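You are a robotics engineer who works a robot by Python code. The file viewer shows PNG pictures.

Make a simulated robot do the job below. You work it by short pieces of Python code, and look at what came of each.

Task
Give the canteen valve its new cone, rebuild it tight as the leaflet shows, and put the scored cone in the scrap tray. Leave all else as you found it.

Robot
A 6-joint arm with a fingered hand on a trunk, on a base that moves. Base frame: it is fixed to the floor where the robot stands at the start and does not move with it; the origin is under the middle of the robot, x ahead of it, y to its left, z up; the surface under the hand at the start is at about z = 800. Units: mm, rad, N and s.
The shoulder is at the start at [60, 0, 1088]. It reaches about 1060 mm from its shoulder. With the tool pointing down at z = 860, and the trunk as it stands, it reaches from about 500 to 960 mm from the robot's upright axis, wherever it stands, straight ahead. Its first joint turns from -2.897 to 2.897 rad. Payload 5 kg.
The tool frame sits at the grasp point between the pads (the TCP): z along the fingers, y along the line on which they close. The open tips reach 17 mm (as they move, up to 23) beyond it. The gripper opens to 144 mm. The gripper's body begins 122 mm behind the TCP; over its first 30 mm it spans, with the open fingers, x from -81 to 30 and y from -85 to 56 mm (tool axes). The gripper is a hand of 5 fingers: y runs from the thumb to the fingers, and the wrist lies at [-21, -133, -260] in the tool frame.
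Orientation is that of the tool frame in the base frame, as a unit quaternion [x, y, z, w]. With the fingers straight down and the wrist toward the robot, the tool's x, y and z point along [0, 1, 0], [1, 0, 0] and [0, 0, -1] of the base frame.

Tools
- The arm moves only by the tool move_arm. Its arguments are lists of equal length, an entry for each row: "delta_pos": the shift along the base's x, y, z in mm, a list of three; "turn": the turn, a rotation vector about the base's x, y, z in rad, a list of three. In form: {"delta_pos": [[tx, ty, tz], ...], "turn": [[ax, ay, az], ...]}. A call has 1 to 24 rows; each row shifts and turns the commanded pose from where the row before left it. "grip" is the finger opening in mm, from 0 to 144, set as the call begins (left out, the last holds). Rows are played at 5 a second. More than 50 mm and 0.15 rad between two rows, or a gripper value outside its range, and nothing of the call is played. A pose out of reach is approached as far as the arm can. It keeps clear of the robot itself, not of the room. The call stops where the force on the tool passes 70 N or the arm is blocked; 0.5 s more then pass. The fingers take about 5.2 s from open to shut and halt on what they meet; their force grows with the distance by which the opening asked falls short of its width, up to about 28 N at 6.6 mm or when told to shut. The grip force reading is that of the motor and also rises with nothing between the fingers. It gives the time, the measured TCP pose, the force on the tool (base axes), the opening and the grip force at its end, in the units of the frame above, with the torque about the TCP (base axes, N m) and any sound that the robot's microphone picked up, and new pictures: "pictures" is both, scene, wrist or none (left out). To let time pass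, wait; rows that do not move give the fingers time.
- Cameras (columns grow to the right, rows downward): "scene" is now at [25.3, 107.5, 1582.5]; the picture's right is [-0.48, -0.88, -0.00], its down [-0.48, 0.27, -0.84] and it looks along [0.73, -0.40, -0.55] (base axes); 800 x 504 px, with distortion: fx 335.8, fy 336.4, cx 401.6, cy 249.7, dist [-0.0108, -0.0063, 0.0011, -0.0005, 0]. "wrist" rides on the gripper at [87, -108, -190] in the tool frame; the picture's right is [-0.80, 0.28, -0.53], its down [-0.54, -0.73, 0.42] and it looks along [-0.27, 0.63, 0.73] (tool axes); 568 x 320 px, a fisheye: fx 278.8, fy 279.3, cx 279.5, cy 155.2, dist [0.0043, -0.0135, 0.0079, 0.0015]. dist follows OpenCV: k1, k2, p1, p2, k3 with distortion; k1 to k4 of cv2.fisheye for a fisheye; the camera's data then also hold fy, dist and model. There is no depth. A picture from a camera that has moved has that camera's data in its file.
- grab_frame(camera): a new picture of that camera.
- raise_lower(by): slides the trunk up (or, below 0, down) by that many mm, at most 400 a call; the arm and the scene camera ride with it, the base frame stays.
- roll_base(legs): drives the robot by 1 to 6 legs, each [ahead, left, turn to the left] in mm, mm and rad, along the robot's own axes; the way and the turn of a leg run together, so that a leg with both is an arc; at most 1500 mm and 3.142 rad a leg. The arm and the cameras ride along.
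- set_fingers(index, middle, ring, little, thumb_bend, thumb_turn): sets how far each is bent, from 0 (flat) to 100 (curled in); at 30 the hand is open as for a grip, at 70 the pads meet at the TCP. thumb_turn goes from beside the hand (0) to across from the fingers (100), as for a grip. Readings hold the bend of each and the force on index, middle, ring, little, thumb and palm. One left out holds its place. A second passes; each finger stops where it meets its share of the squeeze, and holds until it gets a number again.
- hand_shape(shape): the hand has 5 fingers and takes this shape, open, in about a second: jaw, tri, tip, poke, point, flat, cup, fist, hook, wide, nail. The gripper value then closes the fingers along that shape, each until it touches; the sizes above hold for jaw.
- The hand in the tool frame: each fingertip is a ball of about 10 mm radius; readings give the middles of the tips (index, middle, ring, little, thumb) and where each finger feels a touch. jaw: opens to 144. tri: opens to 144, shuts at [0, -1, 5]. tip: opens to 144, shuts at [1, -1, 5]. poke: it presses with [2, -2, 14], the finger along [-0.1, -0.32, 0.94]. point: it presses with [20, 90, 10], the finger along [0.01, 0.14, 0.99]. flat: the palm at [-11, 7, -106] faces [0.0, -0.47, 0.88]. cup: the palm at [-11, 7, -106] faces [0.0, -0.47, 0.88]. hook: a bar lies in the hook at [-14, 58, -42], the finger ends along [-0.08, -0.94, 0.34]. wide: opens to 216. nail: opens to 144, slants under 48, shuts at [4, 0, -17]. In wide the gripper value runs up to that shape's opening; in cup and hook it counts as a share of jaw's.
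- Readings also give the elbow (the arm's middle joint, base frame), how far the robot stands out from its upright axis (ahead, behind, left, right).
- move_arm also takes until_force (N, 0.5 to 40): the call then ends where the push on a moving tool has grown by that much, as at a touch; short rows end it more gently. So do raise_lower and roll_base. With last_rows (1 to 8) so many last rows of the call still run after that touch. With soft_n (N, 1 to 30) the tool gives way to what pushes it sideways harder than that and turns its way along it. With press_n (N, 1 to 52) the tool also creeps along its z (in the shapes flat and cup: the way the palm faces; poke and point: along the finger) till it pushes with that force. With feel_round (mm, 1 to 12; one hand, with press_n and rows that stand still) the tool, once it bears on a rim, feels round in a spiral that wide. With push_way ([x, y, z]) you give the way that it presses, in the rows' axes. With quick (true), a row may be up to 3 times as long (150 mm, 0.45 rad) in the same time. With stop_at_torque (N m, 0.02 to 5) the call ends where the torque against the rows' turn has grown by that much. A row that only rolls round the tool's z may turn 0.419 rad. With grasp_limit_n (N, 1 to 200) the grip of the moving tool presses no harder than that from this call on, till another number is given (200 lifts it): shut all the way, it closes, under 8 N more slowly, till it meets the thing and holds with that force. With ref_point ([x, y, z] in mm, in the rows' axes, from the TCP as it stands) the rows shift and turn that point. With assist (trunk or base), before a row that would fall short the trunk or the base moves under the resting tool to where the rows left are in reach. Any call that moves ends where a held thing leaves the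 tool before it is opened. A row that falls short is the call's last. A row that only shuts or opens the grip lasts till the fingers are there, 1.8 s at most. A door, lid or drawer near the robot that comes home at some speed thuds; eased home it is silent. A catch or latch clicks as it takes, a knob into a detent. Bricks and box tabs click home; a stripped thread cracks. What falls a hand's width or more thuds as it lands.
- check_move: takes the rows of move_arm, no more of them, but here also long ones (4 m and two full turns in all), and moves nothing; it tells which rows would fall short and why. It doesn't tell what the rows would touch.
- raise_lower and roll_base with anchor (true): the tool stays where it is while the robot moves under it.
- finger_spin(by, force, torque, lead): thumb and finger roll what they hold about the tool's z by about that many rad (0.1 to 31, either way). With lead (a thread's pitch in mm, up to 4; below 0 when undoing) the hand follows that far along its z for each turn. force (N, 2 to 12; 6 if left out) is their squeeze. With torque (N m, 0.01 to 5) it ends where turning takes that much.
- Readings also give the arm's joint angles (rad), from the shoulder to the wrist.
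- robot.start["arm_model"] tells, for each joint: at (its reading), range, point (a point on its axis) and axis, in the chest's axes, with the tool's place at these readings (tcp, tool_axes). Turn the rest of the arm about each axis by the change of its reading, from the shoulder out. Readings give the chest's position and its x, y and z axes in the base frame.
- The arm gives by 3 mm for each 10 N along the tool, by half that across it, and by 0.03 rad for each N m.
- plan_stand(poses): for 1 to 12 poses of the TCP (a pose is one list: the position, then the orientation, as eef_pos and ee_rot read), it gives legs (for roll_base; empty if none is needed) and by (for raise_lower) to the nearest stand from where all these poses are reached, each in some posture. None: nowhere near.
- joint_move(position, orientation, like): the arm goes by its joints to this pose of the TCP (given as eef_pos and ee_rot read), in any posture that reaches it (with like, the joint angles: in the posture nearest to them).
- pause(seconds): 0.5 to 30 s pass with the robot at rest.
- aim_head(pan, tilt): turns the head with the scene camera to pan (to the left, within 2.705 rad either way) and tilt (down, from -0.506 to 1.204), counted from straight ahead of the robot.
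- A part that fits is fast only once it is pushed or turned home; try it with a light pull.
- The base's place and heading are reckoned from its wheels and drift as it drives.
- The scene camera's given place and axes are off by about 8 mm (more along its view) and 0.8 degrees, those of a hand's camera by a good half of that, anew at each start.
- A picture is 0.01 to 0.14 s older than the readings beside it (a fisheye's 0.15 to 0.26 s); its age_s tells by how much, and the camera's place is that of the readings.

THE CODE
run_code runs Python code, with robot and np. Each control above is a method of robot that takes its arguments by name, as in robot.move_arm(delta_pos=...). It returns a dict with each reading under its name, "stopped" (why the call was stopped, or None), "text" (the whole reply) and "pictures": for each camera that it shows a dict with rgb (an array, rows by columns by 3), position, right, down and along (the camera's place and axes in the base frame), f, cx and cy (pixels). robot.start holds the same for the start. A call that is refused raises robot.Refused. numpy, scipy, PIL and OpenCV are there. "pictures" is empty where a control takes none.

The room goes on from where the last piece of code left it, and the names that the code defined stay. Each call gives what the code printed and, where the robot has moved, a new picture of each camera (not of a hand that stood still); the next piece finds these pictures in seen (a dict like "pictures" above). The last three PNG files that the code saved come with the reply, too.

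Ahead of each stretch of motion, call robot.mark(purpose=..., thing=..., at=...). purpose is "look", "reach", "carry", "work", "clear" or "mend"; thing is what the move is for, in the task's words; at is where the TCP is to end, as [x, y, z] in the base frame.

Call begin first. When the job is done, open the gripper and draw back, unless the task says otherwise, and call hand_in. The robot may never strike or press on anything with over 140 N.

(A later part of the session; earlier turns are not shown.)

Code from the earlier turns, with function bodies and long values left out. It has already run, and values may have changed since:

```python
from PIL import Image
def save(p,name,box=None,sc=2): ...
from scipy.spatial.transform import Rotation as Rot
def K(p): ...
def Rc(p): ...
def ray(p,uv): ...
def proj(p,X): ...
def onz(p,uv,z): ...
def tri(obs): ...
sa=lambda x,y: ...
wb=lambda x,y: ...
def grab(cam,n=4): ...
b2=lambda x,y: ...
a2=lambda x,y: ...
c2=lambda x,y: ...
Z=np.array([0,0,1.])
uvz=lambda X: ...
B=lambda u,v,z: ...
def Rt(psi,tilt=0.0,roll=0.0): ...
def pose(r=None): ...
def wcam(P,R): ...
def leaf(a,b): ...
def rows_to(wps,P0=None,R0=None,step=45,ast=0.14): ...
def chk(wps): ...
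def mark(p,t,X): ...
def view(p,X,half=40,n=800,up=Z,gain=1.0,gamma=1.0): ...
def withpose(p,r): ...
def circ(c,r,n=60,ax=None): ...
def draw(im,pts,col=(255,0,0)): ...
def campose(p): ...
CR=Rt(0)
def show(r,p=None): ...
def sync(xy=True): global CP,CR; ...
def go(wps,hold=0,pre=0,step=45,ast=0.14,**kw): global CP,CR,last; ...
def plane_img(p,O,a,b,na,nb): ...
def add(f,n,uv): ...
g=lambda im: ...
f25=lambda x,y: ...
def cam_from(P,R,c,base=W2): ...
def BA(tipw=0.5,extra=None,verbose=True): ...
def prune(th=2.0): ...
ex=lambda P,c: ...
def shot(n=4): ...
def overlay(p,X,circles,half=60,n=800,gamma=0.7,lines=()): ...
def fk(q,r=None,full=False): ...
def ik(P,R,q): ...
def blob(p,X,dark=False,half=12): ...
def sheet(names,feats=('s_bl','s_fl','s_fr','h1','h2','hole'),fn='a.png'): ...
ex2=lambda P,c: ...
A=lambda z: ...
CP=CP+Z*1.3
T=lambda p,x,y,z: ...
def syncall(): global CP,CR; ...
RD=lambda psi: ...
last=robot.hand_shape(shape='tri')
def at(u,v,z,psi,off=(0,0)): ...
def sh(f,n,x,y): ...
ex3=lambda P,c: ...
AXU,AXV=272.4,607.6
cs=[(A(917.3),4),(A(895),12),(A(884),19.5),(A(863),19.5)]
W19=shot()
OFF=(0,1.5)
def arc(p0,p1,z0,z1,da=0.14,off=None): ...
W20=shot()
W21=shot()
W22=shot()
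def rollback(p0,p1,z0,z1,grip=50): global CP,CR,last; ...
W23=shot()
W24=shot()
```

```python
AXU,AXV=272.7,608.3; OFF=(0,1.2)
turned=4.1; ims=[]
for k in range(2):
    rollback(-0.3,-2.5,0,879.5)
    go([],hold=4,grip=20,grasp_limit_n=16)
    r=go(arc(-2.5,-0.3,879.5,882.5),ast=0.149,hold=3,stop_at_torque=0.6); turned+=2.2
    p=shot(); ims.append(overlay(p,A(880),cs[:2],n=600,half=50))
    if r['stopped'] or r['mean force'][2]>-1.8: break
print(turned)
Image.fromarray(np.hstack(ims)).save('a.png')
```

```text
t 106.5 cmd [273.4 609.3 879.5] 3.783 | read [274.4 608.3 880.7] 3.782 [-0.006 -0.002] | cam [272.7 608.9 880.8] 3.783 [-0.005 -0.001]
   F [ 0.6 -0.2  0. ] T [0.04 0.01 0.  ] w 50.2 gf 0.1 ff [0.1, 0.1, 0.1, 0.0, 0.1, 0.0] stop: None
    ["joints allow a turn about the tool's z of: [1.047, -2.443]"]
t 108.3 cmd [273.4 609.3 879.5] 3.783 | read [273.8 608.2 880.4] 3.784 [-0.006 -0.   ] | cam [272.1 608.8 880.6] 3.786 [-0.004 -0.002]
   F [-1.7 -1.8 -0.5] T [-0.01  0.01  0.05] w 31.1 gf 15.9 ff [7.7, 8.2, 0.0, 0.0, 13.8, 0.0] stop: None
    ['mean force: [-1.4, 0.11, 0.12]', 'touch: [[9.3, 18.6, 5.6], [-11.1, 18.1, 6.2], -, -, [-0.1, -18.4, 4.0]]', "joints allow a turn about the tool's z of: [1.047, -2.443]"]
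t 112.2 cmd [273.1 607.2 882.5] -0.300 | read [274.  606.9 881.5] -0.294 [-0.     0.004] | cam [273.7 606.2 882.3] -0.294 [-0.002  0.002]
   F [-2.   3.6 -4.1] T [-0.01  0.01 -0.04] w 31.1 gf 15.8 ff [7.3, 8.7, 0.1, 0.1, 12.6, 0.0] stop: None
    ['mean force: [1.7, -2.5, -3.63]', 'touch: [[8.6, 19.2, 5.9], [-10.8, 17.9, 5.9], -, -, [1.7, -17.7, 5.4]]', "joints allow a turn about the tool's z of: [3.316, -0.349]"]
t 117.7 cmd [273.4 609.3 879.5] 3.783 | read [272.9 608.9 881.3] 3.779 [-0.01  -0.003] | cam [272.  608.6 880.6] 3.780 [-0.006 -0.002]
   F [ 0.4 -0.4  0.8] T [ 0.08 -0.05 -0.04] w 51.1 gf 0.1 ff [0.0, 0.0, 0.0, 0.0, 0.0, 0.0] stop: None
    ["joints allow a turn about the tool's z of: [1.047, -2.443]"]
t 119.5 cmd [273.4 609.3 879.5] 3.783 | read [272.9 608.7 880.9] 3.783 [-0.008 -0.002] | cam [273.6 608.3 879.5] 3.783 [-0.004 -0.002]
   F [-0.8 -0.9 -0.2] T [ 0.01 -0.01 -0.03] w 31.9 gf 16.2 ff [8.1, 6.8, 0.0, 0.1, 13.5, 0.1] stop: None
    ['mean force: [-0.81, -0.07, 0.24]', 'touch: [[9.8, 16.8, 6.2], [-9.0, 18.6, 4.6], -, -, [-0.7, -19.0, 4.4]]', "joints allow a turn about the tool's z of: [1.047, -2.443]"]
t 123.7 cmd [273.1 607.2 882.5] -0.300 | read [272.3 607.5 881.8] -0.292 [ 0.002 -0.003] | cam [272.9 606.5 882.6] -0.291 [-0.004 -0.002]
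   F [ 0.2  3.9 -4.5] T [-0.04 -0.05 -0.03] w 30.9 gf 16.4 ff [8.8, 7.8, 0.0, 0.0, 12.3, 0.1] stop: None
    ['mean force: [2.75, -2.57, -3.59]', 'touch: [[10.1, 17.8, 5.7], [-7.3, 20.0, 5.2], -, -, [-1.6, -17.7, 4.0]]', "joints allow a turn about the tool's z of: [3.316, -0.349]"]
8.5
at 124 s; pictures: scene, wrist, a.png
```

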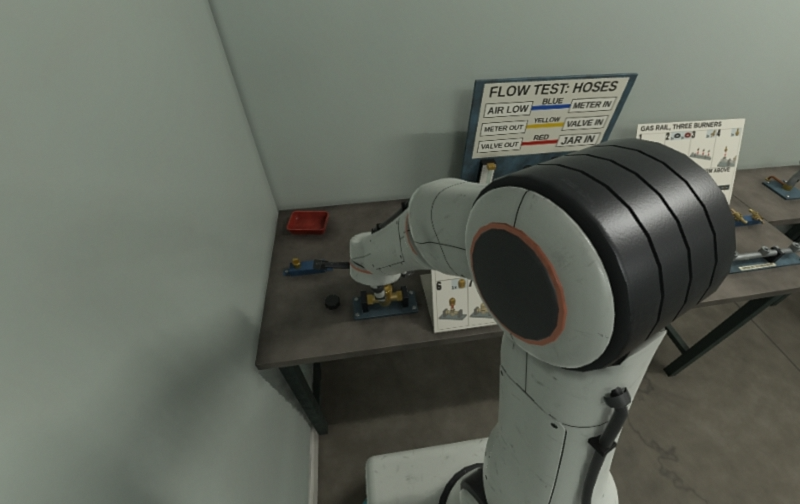

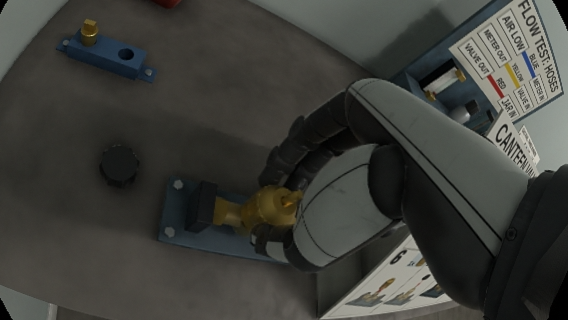

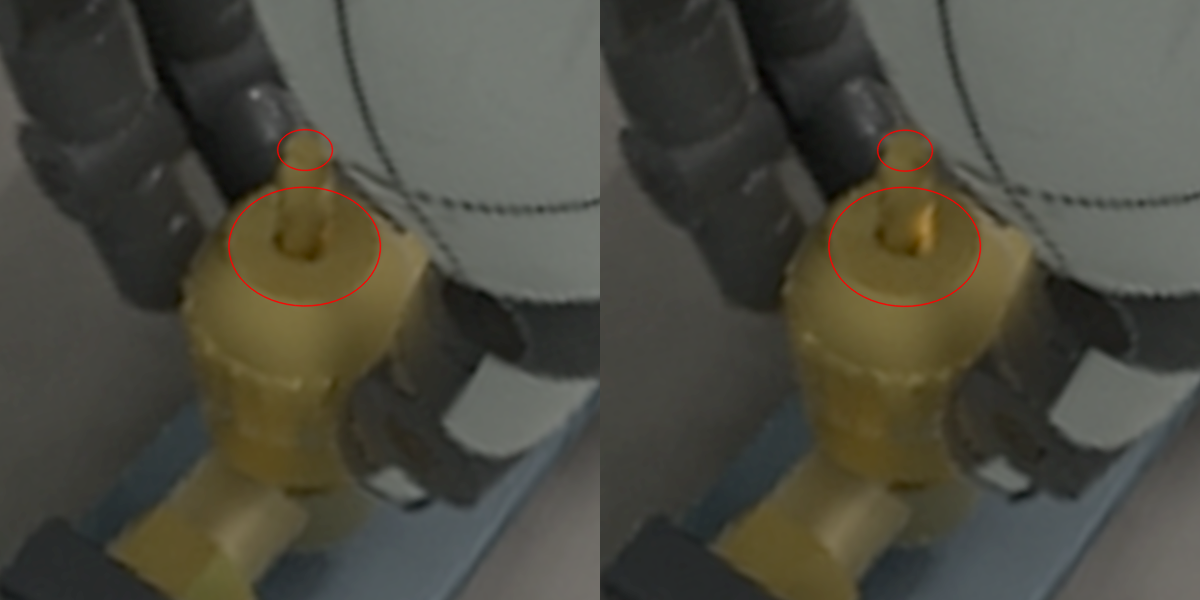

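```python
AXU,AXV=272.6,608.4; OFF=(0,0.8); ims=[]
for k in range(3):
    z0=881+0.8*k
    rollback(-0.3,-2.5,0,z0)
    go([],hold=4,grip=20,grasp_limit_n=16)
    r=go(arc(-2.5,-0.3,z0,z0+3.2),ast=0.149,hold=3,stop_at_torque=0.6); turned+=2.2
    p=shot(); ims.append(overlay(p,A(880),cs[:2],n=600,half=50))
    if r['stopped'] or r['mean force'][2]>-2.0 or 'heard' in r: break
print(turned)
Image.fromarray(np.hstack(ims)).save('a.png')
```

```text
t 129.4 cmd [273.1 609.  881. ] 3.783 | read [272.8 609.5 883.5] 3.777 [-0.006 -0.   ] | cam [271.8 607.8 882. ] 3.782 [-0.005 -0.002]
   F [-0.3  0.4 -0.9] T [ 0.01  0.01 -0.02] w 48.9 gf 0.1 ff [0.0, 0.0, 0.0, 0.0, 0.1, 0.0] stop: None
    ["joints allow a turn about the tool's z of: [1.047, -2.443]"]
t 131.3 cmd [273.1 609.  881. ] 3.783 | read [272.3 609.3 883.2] 3.784 [-0.004 -0.   ] | cam [271.2 607.6 881.7] 3.787 [-0.003 -0.003]
   F [ 0.6 -0.  -1.1] T [0.06 0.01 0.  ] w 29.0 gf 16.0 ff [8.7, 6.7, 0.1, 0.0, 15.5, 0.0] stop: None
    ['mean force: [-0.6, -0.05, 0.12]', 'touch: [[9.7, 17.1, 5.4], [-9.5, 18.3, 5.3], -, -, [-1.0, -19.1, 4.6]]', "joints allow a turn about the tool's z of: [1.047, -2.443]"]
t 135.2 cmd [272.8 607.6 884.2] -0.300 | read [273.8 607.1 883.2] -0.290 [-0.005  0.002] | cam [272.3 606.5 883.3] -0.288 [-0.008  0.001]
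   F [ 0.4  4.  -3.2] T [ 0.01 -0.    0.  ] w 26.9 gf 15.9 ff [9.2, 7.9, 0.0, 0.1, 14.5, 0.1] stop: None
    ['mean force: [3.62, -2.24, -3.75]', 'touch: [[8.7, 17.9, 5.8], [-9.1, 17.8, 5.8], -, -, [0.2, -17.4, 4.9]]', "joints allow a turn about the tool's z of: [3.316, -0.349]"]
t 140.8 cmd [273.1 609.  881.8] 3.783 | read [273.  610.  883.5] 3.783 [-0.004 -0.   ] | cam [272.2 610.  883.4] 3.782 [-0.001 -0.002]
   F [-0.3  0.2 -0.4] T [0.04 0.01 0.01] w 49.3 gf 0.2 ff [0.0, 0.1, 0.1, 0.1, 0.0, 0.0] stop: None
    ["joints allow a turn about the tool's z of: [1.047, -2.443]"]
t 142.6 cmd [273.1 609.  881.8] 3.783 | read [273.  610.  882.8] 3.784 [-0.002 -0.   ] | cam [272.3 609.  883.4] 3.786 [ 0.    -0.004]
   F [0.3 0.4 0.1] T [ 0.02 -0.01  0.01] w 30.4 gf 16.1 ff [6.4, 7.1, 0.0, 0.0, 13.5, 0.0] stop: None
    ['mean force: [-0.23, 0.34, 0.17]', 'touch: [[7.7, 18.7, 5.7], [-8.7, 18.4, 5.9], -, -, [0.8, -18.4, 3.9]]', "joints allow a turn about the tool's z of: [1.047, -2.443]"]
t 146.5 cmd [272.8 607.6 885. ] -0.300 | read [274.6 606.5 885.1] -0.292 [0.002 0.001] | cam [273.4 606.8 884. ] -0.289 [-0.002  0.001]
   F [ 2.2 -1.5 -1.9] T [-0.03  0.02  0.  ] w 29.3 gf 15.7 ff [6.0, 6.4, 0.0, 0.1, 13.6, 0.1] stop: None
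    ['mean force: [1.82, 1.84, -1.94]', 'touch: [[9.0, 17.4, 5.5], [-8.6, 17.8, 4.9], -, -, [1.2, -17.9, 4.6]]', "joints allow a turn about the tool's z of: [3.316, -0.349]"]
12.899999999999999
at 147 s; pictures: scene, wrist, a.png
```

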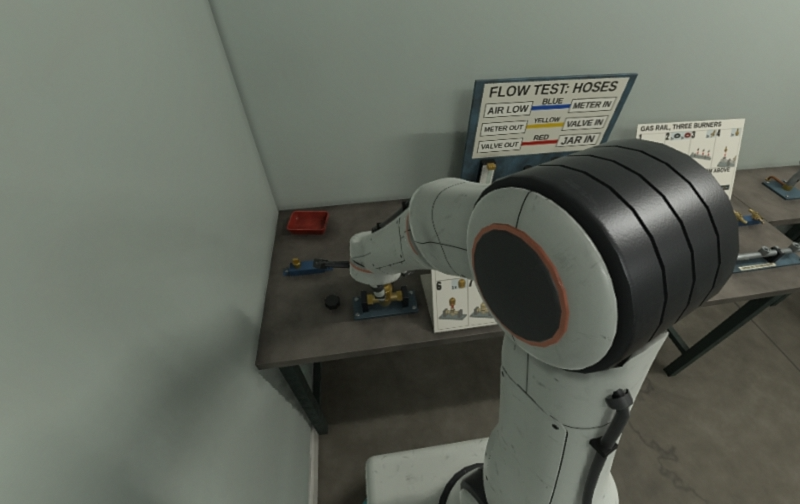

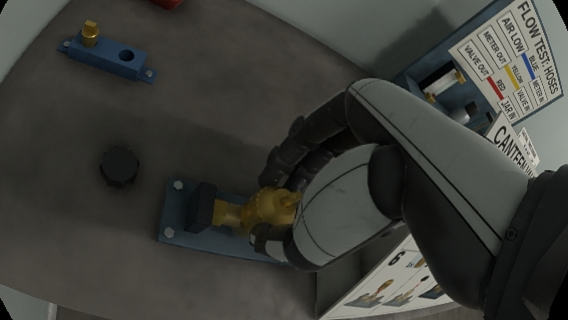

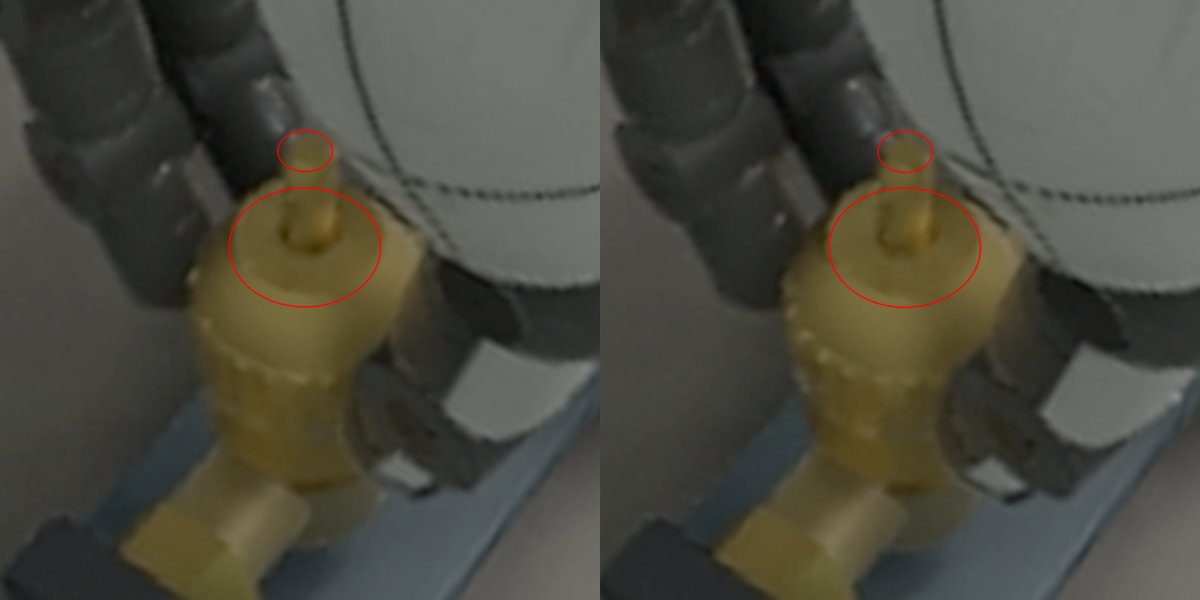

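```python
mark('work','cap (lift off)',A(895))
r=go([at(AXU,AXV,892,-0.3,OFF)],step=1.5,until_force=5,hold=2)
W25=shot()
Image.fromarray(overlay(W25,A(880),cs[:2],n=800,half=50)).save('a.png')
```

```text
t 147.8 cmd [272.8 607.6 892. ] -0.300 | read [274.6 606.4 885.2] -0.290 [-0.001 -0.003] | cam [273.3 606.8 884. ] -0.287 [-0.004 -0.001]
   F [ 3.  -1.5 -0.1] T [0.01 0.01 0.  ] w 28.5 gf 15.5 ff [5.8, 6.9, 0.1, 0.0, 13.8, 0.0] stop: stopped in row 4: the force on the tool changed by as much as was asked; the commanded pose now lies on the row's line, as far along as the tool got
    ['touch: [[9.6, 18.0, 6.7], [-9.6, 18.2, 6.5], -, -, [0.9, -18.0, 4.5]]', "joints allow a turn about the tool's z of: [3.316, -0.349]", "stopped in row 4: the force on the tool changed by as much as was asked; the commanded pose now lies on the row's line, as far along as the tool got"]
at 148 s; pictures: scene, wrist, a.png
```

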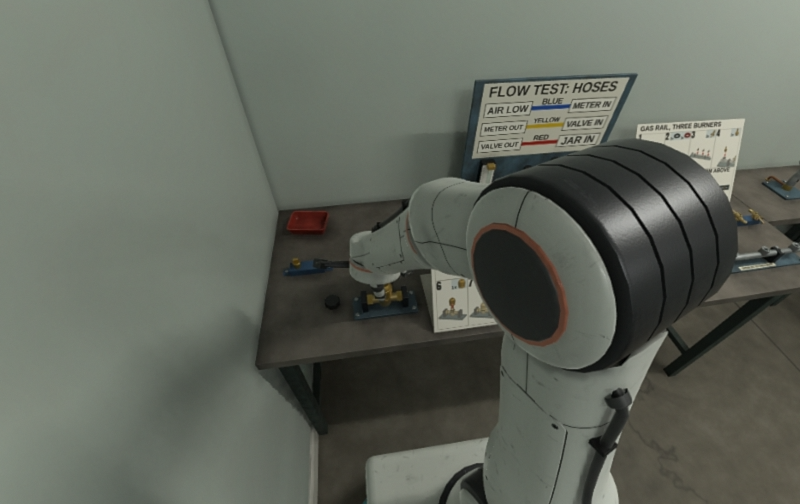

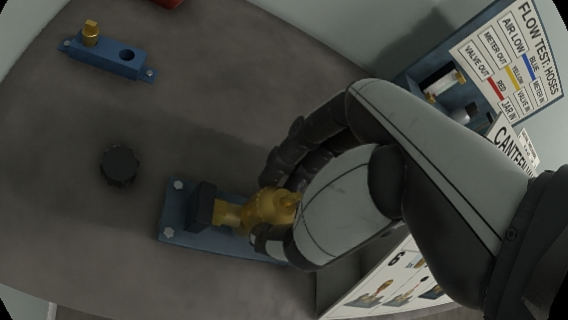

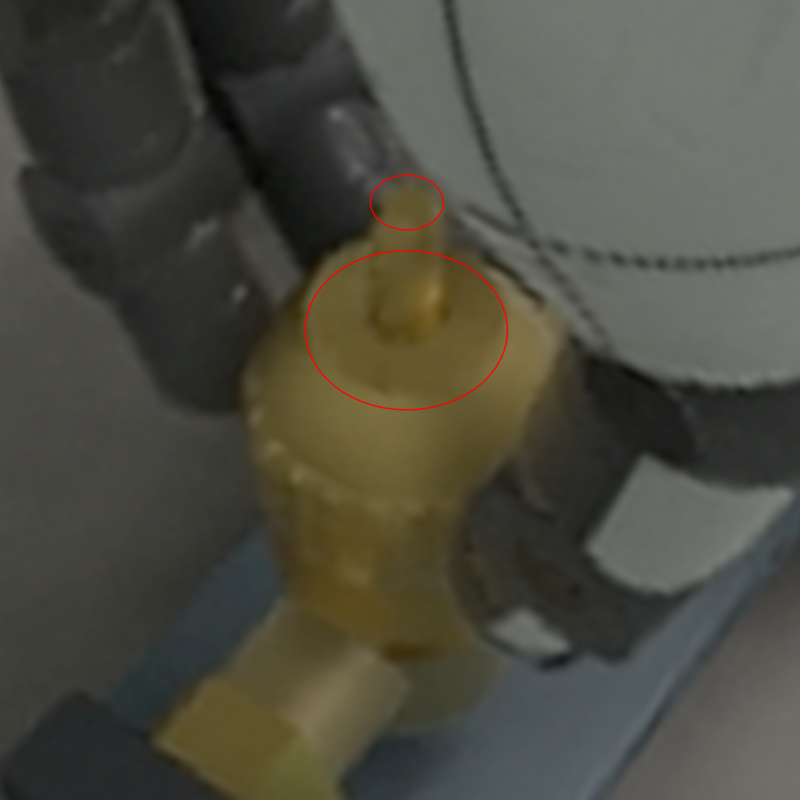

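```python
CP=np.array([CP[0],CP[1],884.3]); ims=[]
mark('work','cap (unscrew)',A(888))
for k in range(3):
    z0=881.5+0.6*k
    rollback(-0.3,-2.5,0,z0)
    go([],hold=4,grip=20,grasp_limit_n=16)
    r=go(arc(-2.5,-0.3,z0,z0+4.2),ast=0.149,hold=3,stop_at_torque=0.6); turned+=2.2
    p=shot(); ims.append(overlay(p,A(880),cs[:2],n=600,half=50))
    if r['stopped'] or r['mean force'][2]>-2.0 or 'heard' in r: break
print(turned)
Image.fromarray(np.hstack(ims)).save('a.png')
```

```text
t 152.6 cmd [273.1 609.  881.5] 3.783 | read [274.4 610.4 881.7] 3.784 [-0.004 -0.004] | cam [273.5 609.9 881.6] 3.785 [-0.002 -0.006]
   F [ 0.4 -0.2  0.6] T [-0.   -0.01 -0.01] w 48.2 gf 0.0 ff [0.1, 0.1, 0.0, 0.0, 0.0, 0.1] stop: None
    ["joints allow a turn about the tool's z of: [1.047, -2.443]"]
t 154.4 cmd [273.1 609.  881.5] 3.783 | read [274.5 610.2 881.2] 3.790 [-0.004 -0.006] | cam [272.4 610.5 881.3] 3.791 [-0.001 -0.007]
   F [-0.5 -0.1 -0.1] T [ 0.02 -0.04  0.04] w 32.0 gf 16.1 ff [6.3, 8.0, 0.0, 0.0, 13.8, 0.0] stop: None
    ['mean force: [-0.43, 0.14, -0.07]', 'touch: [[6.8, 19.9, 5.0], [-9.0, 20.3, 6.0], -, -, [-0.5, -17.7, 3.3]]', "joints allow a turn about the tool's z of: [1.047, -2.443]"]
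t 158.3 cmd [272.8 607.6 885.7] -0.300 | read [274.5 607.2 882.6] -0.290 [-0.002 -0.001] | cam [273.7 606.7 882.8] -0.291 [-0.005 -0.001]
   F [ 4.1 -2.4 -6.9] T [ 0.01  0.02 -0.03] w 31.0 gf 15.7 ff [5.2, 5.7, 0.1, 0.0, 12.9, 0.0] stop: None
    ['mean force: [1.58, 3.43, -6.35]', 'touch: [[6.7, 19.4, 4.5], [-9.6, 18.1, 4.7], -, -, [1.1, -18.2, 3.7]]', "joints allow a turn about the tool's z of: [3.316, -0.349]"]
t 163.8 cmd [273.1 609.  882.1] 3.783 | read [273.4 610.6 882.1] 3.784 [-0.002 -0.002] | cam [272.1 611.2 883.4] 3.787 [-0.    -0.004]
   F [ 0.3 -0.4 -0.2] T [-0.06  0.02 -0.01] w 50.8 gf 0.0 ff [0.0, 0.0, 0.1, 0.1, 0.1, 0.0] stop: None
    ["joints allow a turn about the tool's z of: [1.047, -2.443]"]
t 165.8 cmd [273.1 609.  882.1] 3.783 | read [272.8 610.  884.9] 3.792 [-0.002 -0.004] | cam [270.7 609.6 882.6] 3.791 [-0.002 -0.004]
   F [-1.8 -1.3  0.8] T [ 0.01 -0.04  0.04] w 31.9 gf 16.1 ff [5.8, 8.8, 0.1, 0.1, 12.5, 0.0] stop: None
    ['mean force: [-1.86, 0.15, 0.3]', 'touch: [[8.5, 17.9, 6.2], [-11.3, 18.8, 5.8], -, -, [-1.6, -17.8, 3.8]]', "joints allow a turn about the tool's z of: [1.047, -2.443]"]
t 169.8 cmd [272.8 607.6 886.3] -0.300 | read [274.7 607.4 885.4] -0.288 [0. 0.] | cam [274.3 606.8 884.7] -0.288 [-0.002  0.001]
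   F [ 3.5 -0.  -9.8] T [-0.07  0.02 -0.04] w 31.3 gf 16.0 ff [5.1, 7.8, 0.0, 0.0, 14.0, 0.1] stop: None
    ['mean force: [4.04, 2.72, -9.15]', 'touch: [[9.1, 16.3, 6.0], [-11.7, 17.7, 5.5], -, -, [-1.9, -18.4, 4.5]]', "joints allow a turn about the tool's z of: [3.316, -0.349]"]
t 175.3 cmd [273.1 609.  882.7] 3.783 | read [273.5 612.7 886.2] 3.789 [-0.006  0.004] | cam [271.9 611.3 885.4] 3.788 [-0.006  0.002]
   F [0.4 0.5 0.7] T [-0.   -0.03  0.01] w 51.8 gf 0.0 ff [0.0, 0.0, 0.1, 0.0, 0.0, 0.0] stop: None
    ["joints allow a turn about the tool's z of: [1.047, -2.443]"]
t 177.2 cmd [273.1 609.  882.7] 3.783 | read [271.4 611.6 885.6] 3.792 [-0.006 -0.   ] | cam [271.5 610.4 885.2] 3.793 [-0.003 -0.   ]
   F [-1.3 -1.1  0. ] T [ 0.04 -0.02  0.03] w 33.4 gf 15.7 ff [5.4, 7.0, 0.1, 0.0, 10.6, 0.0] stop: None
    ['mean force: [-1.84, 0.29, 0.1]', 'touch: [[9.7, 18.3, 5.1], [-8.6, 21.4, 5.0], -, -, [-2.4, -16.7, 3.3]]', "joints allow a turn about the tool's z of: [1.047, -2.443]"]
t 181.1 cmd [272.8 607.6 886.9] -0.300 | read [274.7 607.4 888. ] -0.280 [-0.001 -0.003] | cam [274.  607.7 886.4] -0.280 [-0.004 -0.004]
   F [ 3.9 -2.3 -6.7] T [ 0.01  0.02 -0.04] w 34.4 gf 16.2 ff [4.4, 5.2, 0.1, 0.1, 11.9, 0.0] stop: None
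    ['mean force: [2.31, 5.03, -7.59]', 'touch: [[8.8, 17.0, 4.6], [-8.8, 19.1, 4.8], -, -, [-0.5, -18.3, 3.2]]', "joints allow a turn about the tool's z of: [3.316, -0.349]"]
19.499999999999996
at 181 s; pictures: scene, wrist, a.png
```

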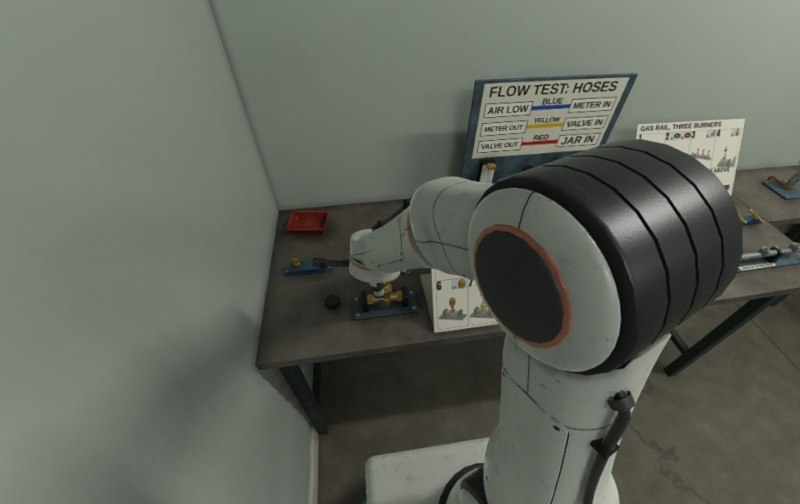

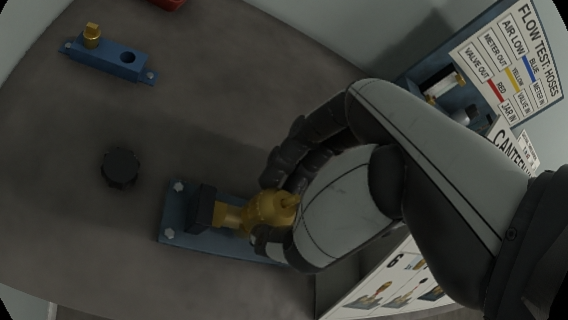

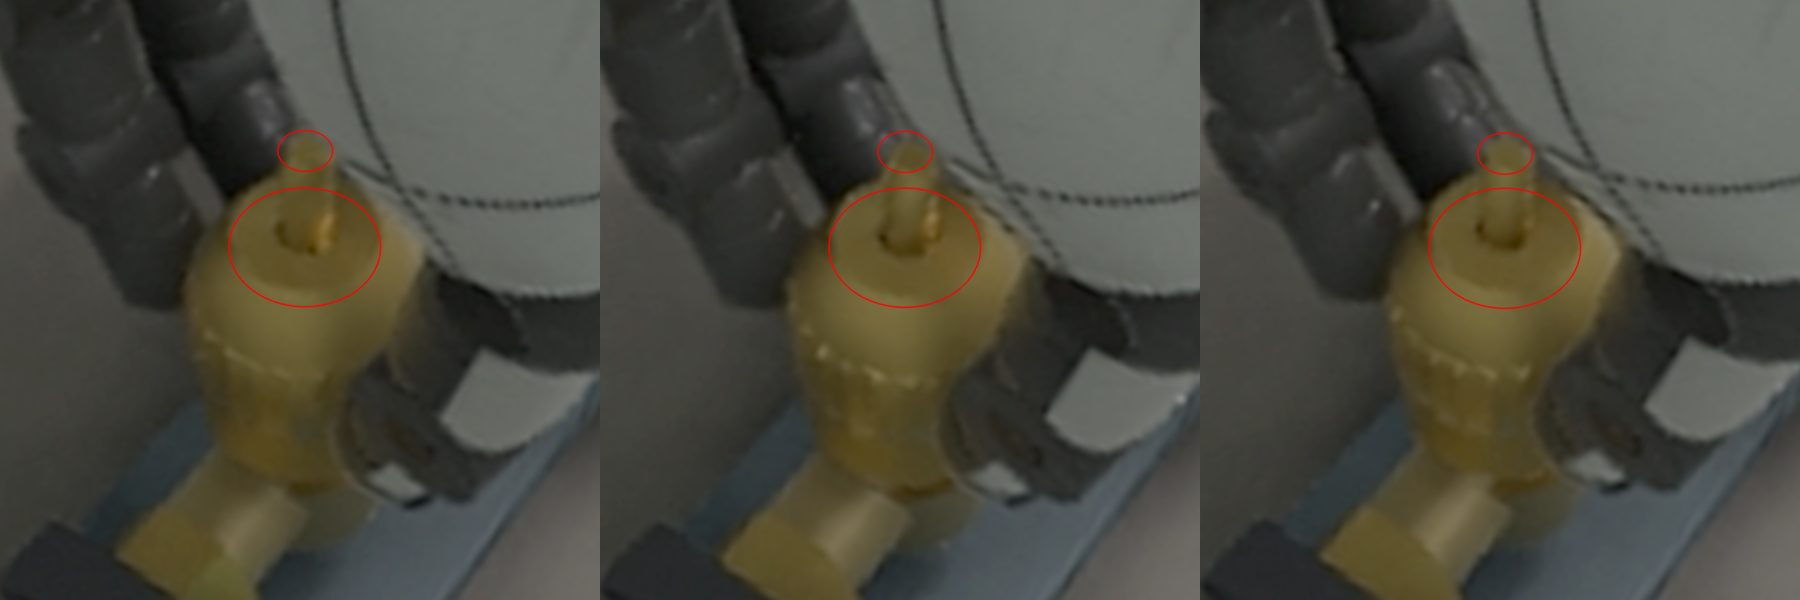

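```python
CP=CP+B(0.3,0.8,2.5); CR=Rot.from_rotvec([0,0,0.012]).as_matrix()@CR
def go(wps,hold=0,pre=0,step=45,ast=0.14,**kw):
    global last,CP,CR
    dp,tr=rows_to(wps,CP,CR,step=step,ast=ast)
    if dp:
        dp=np.round(np.diff(np.round(np.cumsum([[0,0,0]]+dp,0),1),axis=0),1).tolist()
        tr=np.round(np.diff(np.round(np.cumsum([[0,0,0]]+tr,0),3),axis=0),3).tolist()
    dp=[[0,0,0]]*pre+dp+[[0,0,0]]*hold; tr=[[0,0,0]]*pre+tr+[[0,0,0]]*hold
    for i in range(0,len(dp),24):
        last=robot.move_arm(delta_pos=dp[i:i+24],turn=tr[i:i+24],**kw)
        for d,t in zip(dp[i:i+24],tr[i:i+24]):
            CP=CP+np.array(d); CR=Rot.from_rotvec(t).as_matrix()@CR
        if last['stopped']: break
    show(last); return last
def rollback(p0,p1,z0,z1,grip=50): return go([at(AXU,AXV,z1,p1,OFF)],pre=2,grip=grip,ast=0.148)
AXU,AXV=272.4,607.9; OFF=(-1,1.2); ims=[]
for k in range(3):
    z0=882.5+0.5*k
    rollback(-0.3,-2.6,0,z0)
    go([],hold=4,grip=20,grasp_limit_n=16)
    r=go(arc(-2.6,-0.3,z0,z0+3.7,0.145),ast=0.148,hold=3,stop_at_torque=0.6); turned+=2.3
    p=shot(); ims.append(overlay(p,A(880),cs[:2],n=600,half=50))
    if r['stopped'] or r['mean force'][2]>-2.0 or 'heard' in r: break
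print(turned)
Image.fromarray(np.hstack(ims)).save('a.png')
```

```text
t 186.8 cmd [272.2 609.5 882.5] 3.683 | read [270.6 610.7 883. ] 3.680 [-0.004 -0.002] | cam [271.6 611.1 882.7] 3.681 [-0.002 -0.003]
   F [-0.8  0.5 -0.7] T [0.04 0.03 0.04] w 48.2 gf 0.0 ff [0.0, 0.0, 0.0, 0.1, 0.0, 0.0] stop: None
    ["joints allow a turn about the tool's z of: [0.873, -2.618]"]
t 188.3 cmd [272.2 609.5 882.5] 3.683 | read [270.6 610.3 882.6] 3.682 [-0.004 -0.002] | cam [271.6 610.8 882.3] 3.683 [-0.002 -0.004]
   F [-1.1  0.2  0.4] T [-0.01 -0.01  0.03] w 31.6 gf 13.5 ff [4.7, 5.4, 0.0, 0.0, 11.2, 0.0] stop: None
    ['mean force: [-0.11, -0.32, 0.1]', 'touch: [[8.3, 18.0, 5.3], [-10.5, 20.0, 5.0], -, -, [-0.7, -18.6, 4.4]]', "joints allow a turn about the tool's z of: [0.873, -2.618]"]
t 192.4 cmd [273.7 607.1 886.2] -0.300 | read [275.5 607.1 884.1] -0.302 [0. 0.] | cam [274.4 606.7 883.2] -0.300 [-0.001 -0.005]
   F [ 4.4  0.9 -3.1] T [-0.08  0.   -0.02] w 30.8 gf 16.0 ff [6.3, 7.2, 0.1, 0.0, 13.4, 0.0] stop: None
    ['mean force: [4.63, 2.79, -2.06]', 'touch: [[9.5, 16.9, 5.6], [-8.2, 18.5, 5.2], -, -, [1.5, -17.7, 4.5]]', "joints allow a turn about the tool's z of: [3.316, -0.349]"]
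t 198.1 cmd [272.2 609.5 883. ] 3.683 | read [272.7 611.4 884.4] 3.678 [-0.006  0.003] | cam [271.3 611.  884. ] 3.678 [-0.006  0.001]
   F [ 0.6 -0.1 -0.8] T [-0.02  0.04  0.03] w 50.9 gf 0.1 ff [0.0, 0.1, 0.1, 0.1, 0.1, 0.1] stop: None
    ["joints allow a turn about the tool's z of: [0.873, -2.618]"]
t 199.9 cmd [272.2 609.5 883. ] 3.683 | read [272.  610.5 884.1] 3.682 [-0.004 -0.   ] | cam [271.2 609.6 884. ] 3.683 [-0.002 -0.001]
   F [ 0.  -2.4  0.4] T [0.02 0.04 0.01] w 34.3 gf 10.9 ff [3.0, 6.4, 0.0, 0.0, 7.5, 0.0] stop: None
    ['mean force: [-0.61, 0.69, 0.19]', 'touch: [[8.6, 18.2, 4.8], [-10.4, 20.5, 5.7], -, -, [-0.1, -17.2, 3.7]]', "joints allow a turn about the tool's z of: [0.873, -2.618]"]
t 203.8 cmd [273.7 607.1 886.7] -0.300 | read [275.1 608.3 885.8] -0.294 [-0.003 -0.002] | cam [274.6 607.8 885.2] -0.298 [-0.007 -0.001]
   F [ 4.5 -0.  -4.6] T [ 0.02  0.05 -0.02] w 31.0 gf 15.8 ff [5.4, 7.4, 0.0, 0.0, 14.4, 0.0] stop: None
    ['mean force: [4.28, 3.54, -3.98]', 'touch: [[9.6, 16.9, 5.5], [-9.7, 19.3, 5.7], -, -, [-0.9, -17.5, 5.2]]', "joints allow a turn about the tool's z of: [3.316, -0.349]"]
t 209.6 cmd [272.2 609.5 883.5] 3.683 | read [272.1 610.6 885.3] 3.679 [-0.004 -0.   ] | cam [272.7 611.1 885.5] 3.679 [-0.001 -0.001]
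   F [-0.6  0.2  0.5] T [ 0.06  0.07 -0.04] w 49.2 gf 0.0 ff [0.0, 0.0, 0.0, 0.0, 0.0, 0.0] stop: None
    ["joints allow a turn about the tool's z of: [0.873, -2.618]"]
t 211.4 cmd [272.2 609.5 883.5] 3.683 | read [271.8 610.6 884.6] 3.682 [-0.002 -0.002] | cam [270.5 610.7 884.1] 3.682 [-0.    -0.003]
   F [-2.3 -3.4 -0.8] T [ 0.08 -0.05  0.03] w 31.3 gf 15.8 ff [8.2, 8.3, 0.0, 0.0, 13.3, 0.1] stop: None
    ['mean force: [-2.48, 0.55, 0.01]', 'touch: [[8.0, 17.1, 6.0], [-9.5, 19.1, 5.3], -, -, [1.1, -17.7, 3.9]]', "joints allow a turn about the tool's z of: [0.873, -2.618]"]
t 215.4 cmd [273.7 607.1 887.2] -0.300 | read [273.4 608.5 886.9] -0.304 [-0.003  0.005] | cam [272.4 608.5 885.7] -0.304 [-0.005  0.003]
   F [ 0.8  0.  -2.8] T [-0.01  0.01  0.  ] w 29.9 gf 16.1 ff [7.3, 7.1, 0.0, 0.0, 14.5, 0.0] stop: None
    ['mean force: [0.11, -0.08, -2.07]', 'touch: [[9.3, 17.2, 5.6], [-10.1, 18.4, 6.0], -, -, [1.0, -18.9, 4.5]]', "joints allow a turn about the tool's z of: [3.316, -0.349]"]
26.4
at 215 s; pictures: scene, wrist, a.png
```

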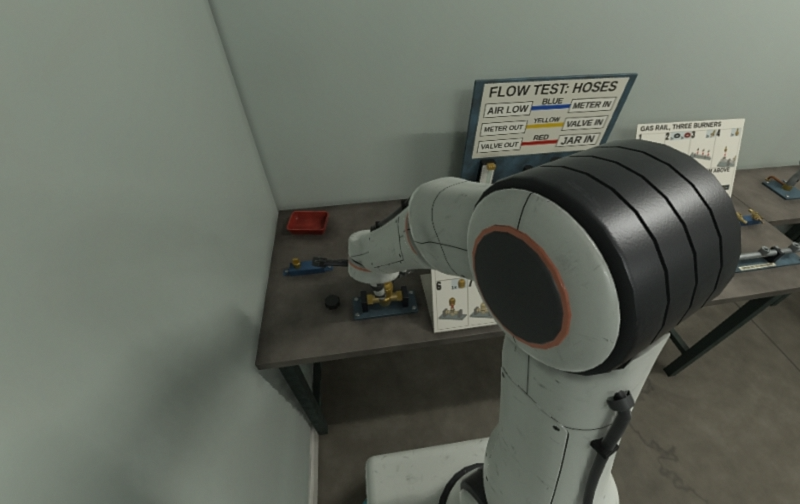

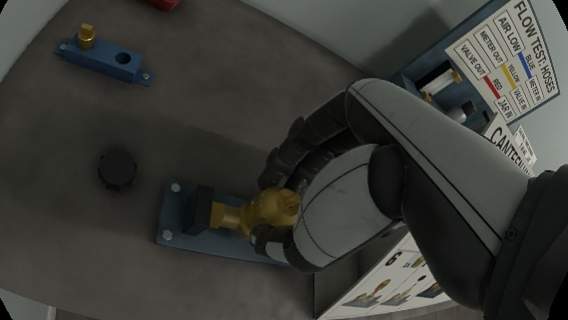

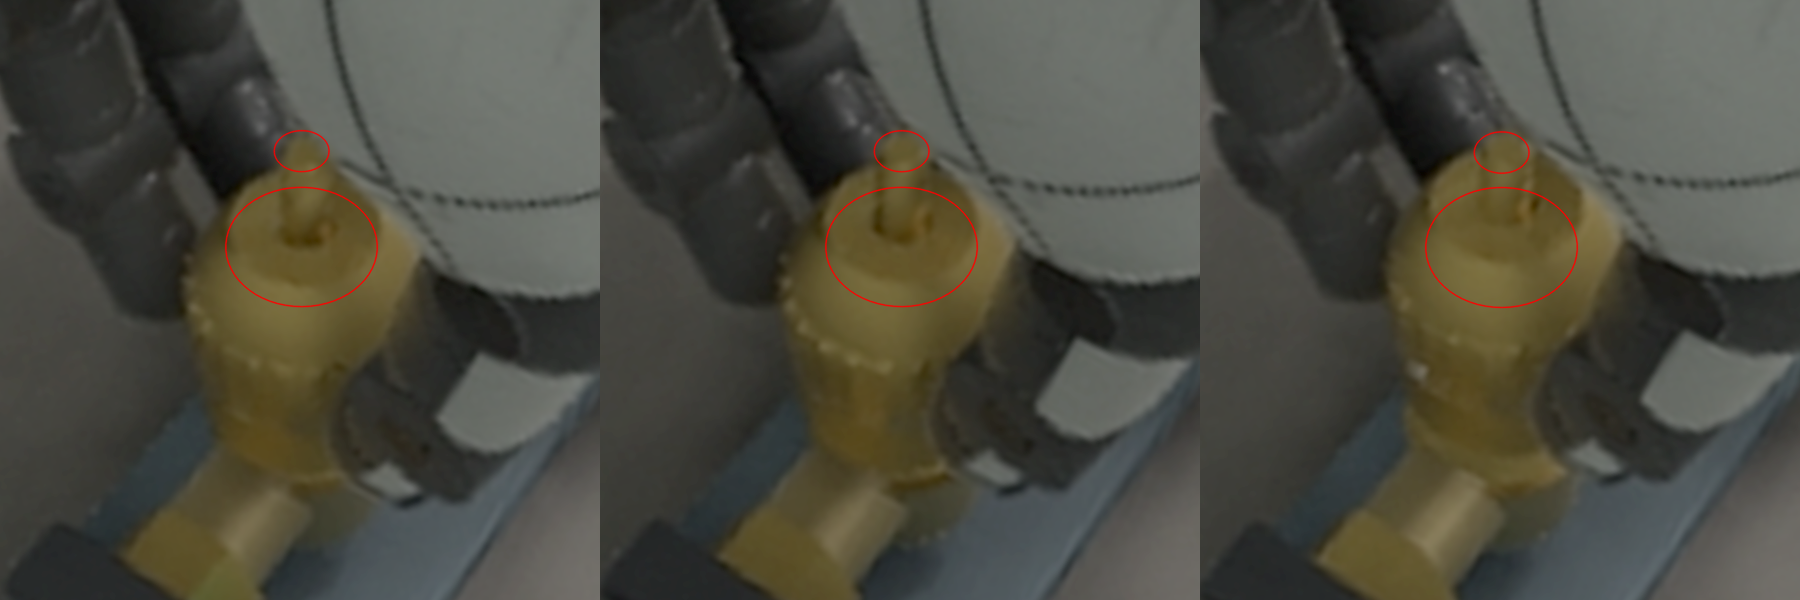

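```python
W26=p
CAP_FREE=uvz(CP).copy()
mark('carry','cap',A(955))
r=go([(B(273.4,606.8,915),Rt(-0.3))],step=4,until_force=4)
W27=shot()
ims=[overlay(W27,A(890),cs[:1],n=800,half=55)]
if not r['stopped']:
    r=go([(B(273.4,606.8,957),Rt(-0.3))],step=5,until_force=4)
    W28=shot(); ims.append(overlay(W28,A(900),cs[:1],n=800,half=55))
Image.fromarray(np.hstack(ims)).save('a.png')
```

```text
t 217.3 cmd [273.4 606.8 915. ] -0.300 | read [272.3 609.7 916.2] -0.306 [-0.001  0.006] | cam [272.6 608.8 915.5] -0.305 [-0.005  0.007]
   F [ 0.6 -0.  -2.4] T [0.   0.01 0.01] w 29.9 gf 16.0 ff [7.3, 7.0, 0.0, 0.0, 14.5, 0.0] stop: None
    ['touch: [[8.5, 17.5, 6.7], [-9.7, 19.3, 5.7], -, -, [1.2, -18.8, 4.2]]', "joints allow a turn about the tool's z of: [3.316, -0.175]"]
t 219.5 cmd [273.4 606.8 957. ] -0.300 | read [273.1 607.8 958.2] -0.306 [-0.001  0.006] | cam [272.5 607.8 957.4] -0.307 [-0.005  0.005]
   F [ 0.   0.3 -1.1] T [-0.03 -0.01  0.  ] w 29.9 gf 16.0 ff [7.3, 7.2, 0.0, 0.1, 14.6, 0.1] stop: None
    ['touch: [[8.7, 16.9, 5.7], [-9.5, 18.8, 6.8], -, -, [1.2, -19.8, 4.3]]', "joints allow a turn about the tool's z of: [3.316, -0.175]"]
at 220 s; pictures: scene, wrist, a.png
```

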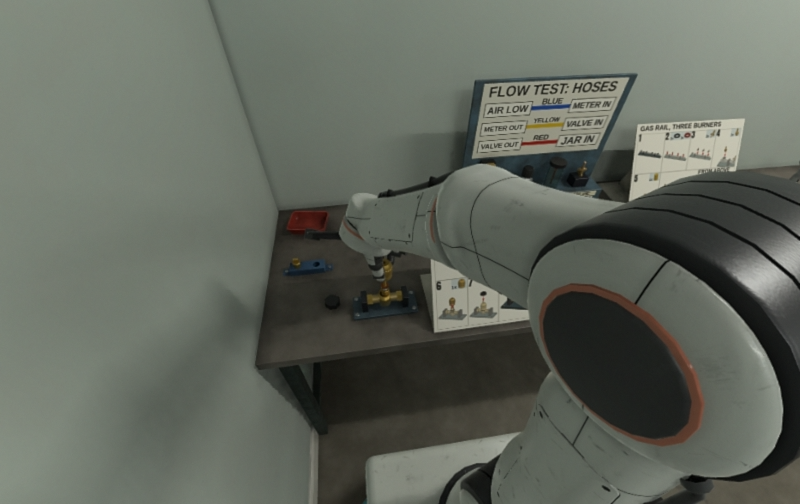

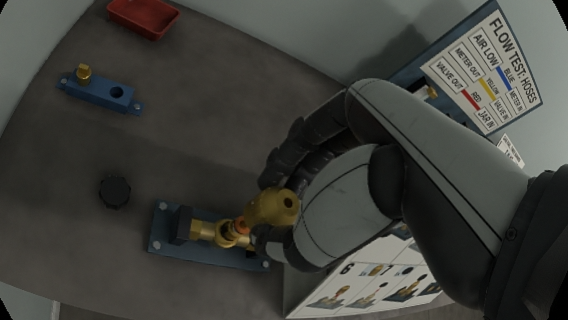

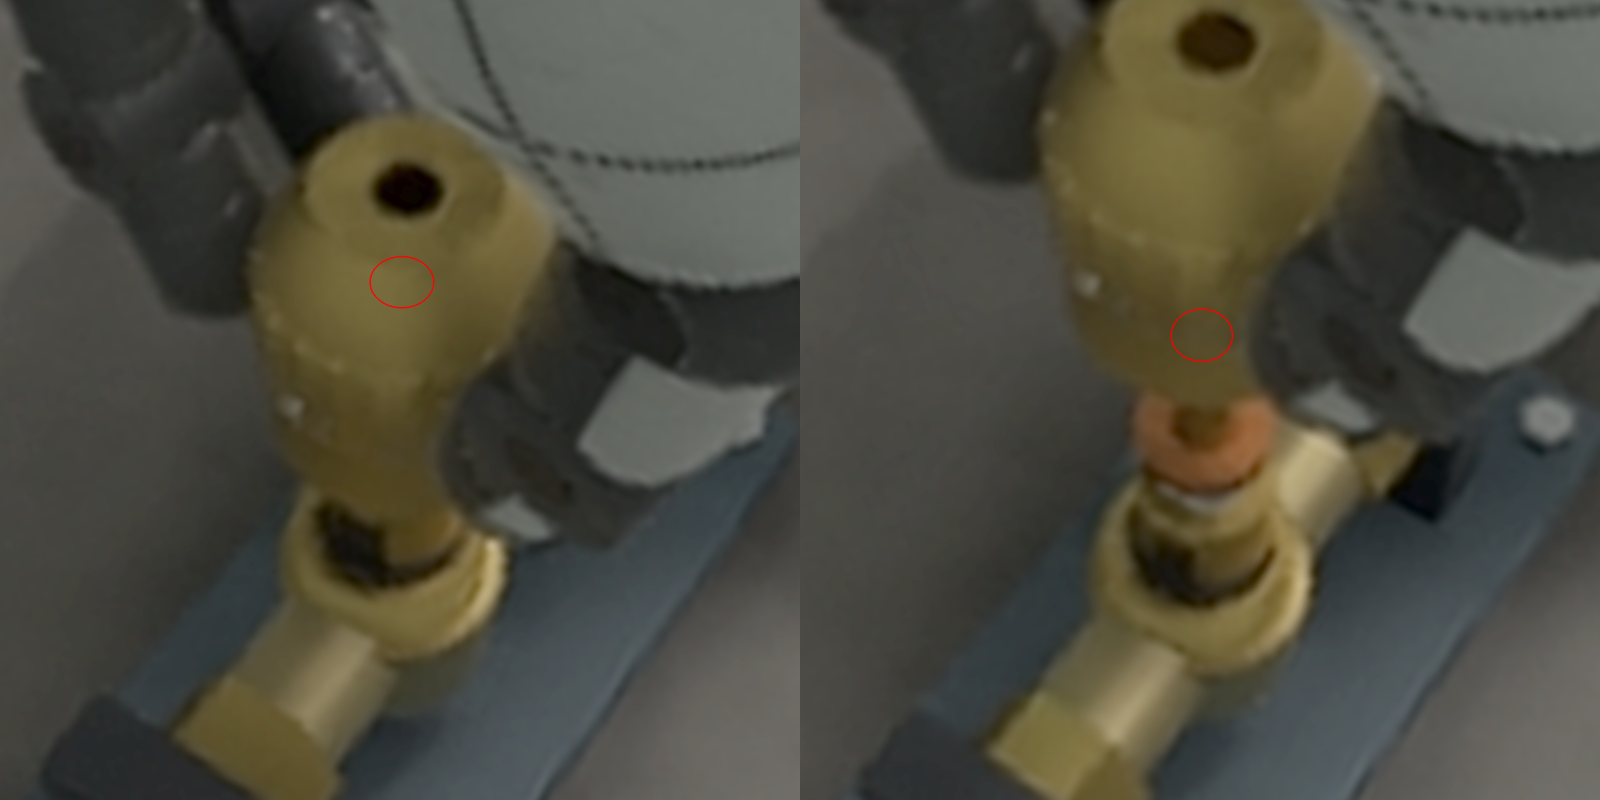

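```python
CP=CP+B(-0.5,1.2,0.7); CR=Rot.from_rotvec(-0.005*Z).as_matrix()@CR
mark('carry','cap',B(340,715,826))
go([(B(300,655,955),Rt(-0.3)),(B(335,708,900),Rt(-0.3)),(B(340,715,865),Rt(-0.3)),(B(340,715,836),Rt(-0.3))],step=30)
W29=shot()
go([(B(340,715,818),Rt(-0.3))],step=2,until_force=4)
W30=shot()
Image.fromarray(np.hstack([overlay(p,B(340,715,825),[(B(340,715,844),12),(B(340,715,800),18)],n=800) for p in (W29,W30)])).save('a.png')
```

```text
t 221.6 cmd [340. 715. 836.] -0.300 | read [339.9 714.3 837. ] -0.298 [-0.001  0.002] | cam [339.5 714.8 835.1] -0.298 [-0.002  0.   ]
   F [ 0.1 -0.  -1.1] T [-0.01  0.    0.01] w 29.9 gf 16.2 ff [7.3, 7.1, 0.0, 0.0, 14.7, 0.0] stop: None
    ['touch: [[8.3, 16.8, 6.1], [-10.6, 19.6, 6.0], -, -, [0.0, -19.2, 4.2]]', "joints allow a turn about the tool's z of: [3.316, -0.349]"]
t 223.4 cmd [340. 715. 818.] -0.300 | read [339.4 714.9 829.5] -0.298 [-0.001  0.002] | cam [339.  714.1 828.8] -0.299 [-0.003  0.002]
   F [ 1.2 -0.1  0. ] T [-0.01 -0.01 -0.02] w 30.3 gf 16.2 ff [7.8, 7.7, 0.1, 0.1, 14.6, 0.0] stop: stopped in row 7: the force on the tool changed by as much as was asked; the commanded pose now lies on the row's line, as far along as the tool got
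    ['touch: [[8.7, 15.5, 6.1], [-8.6, 17.8, 6.5], -, -, [0.5, -19.1, 4.1]]', "joints allow a turn about the tool's z of: [3.316, -0.349]", "stopped in row 7: the force on the tool changed by as much as was asked; the commanded pose now lies on the row's line, as far along as the tool got"]
at 223 s; pictures: scene, wrist, a.png
```

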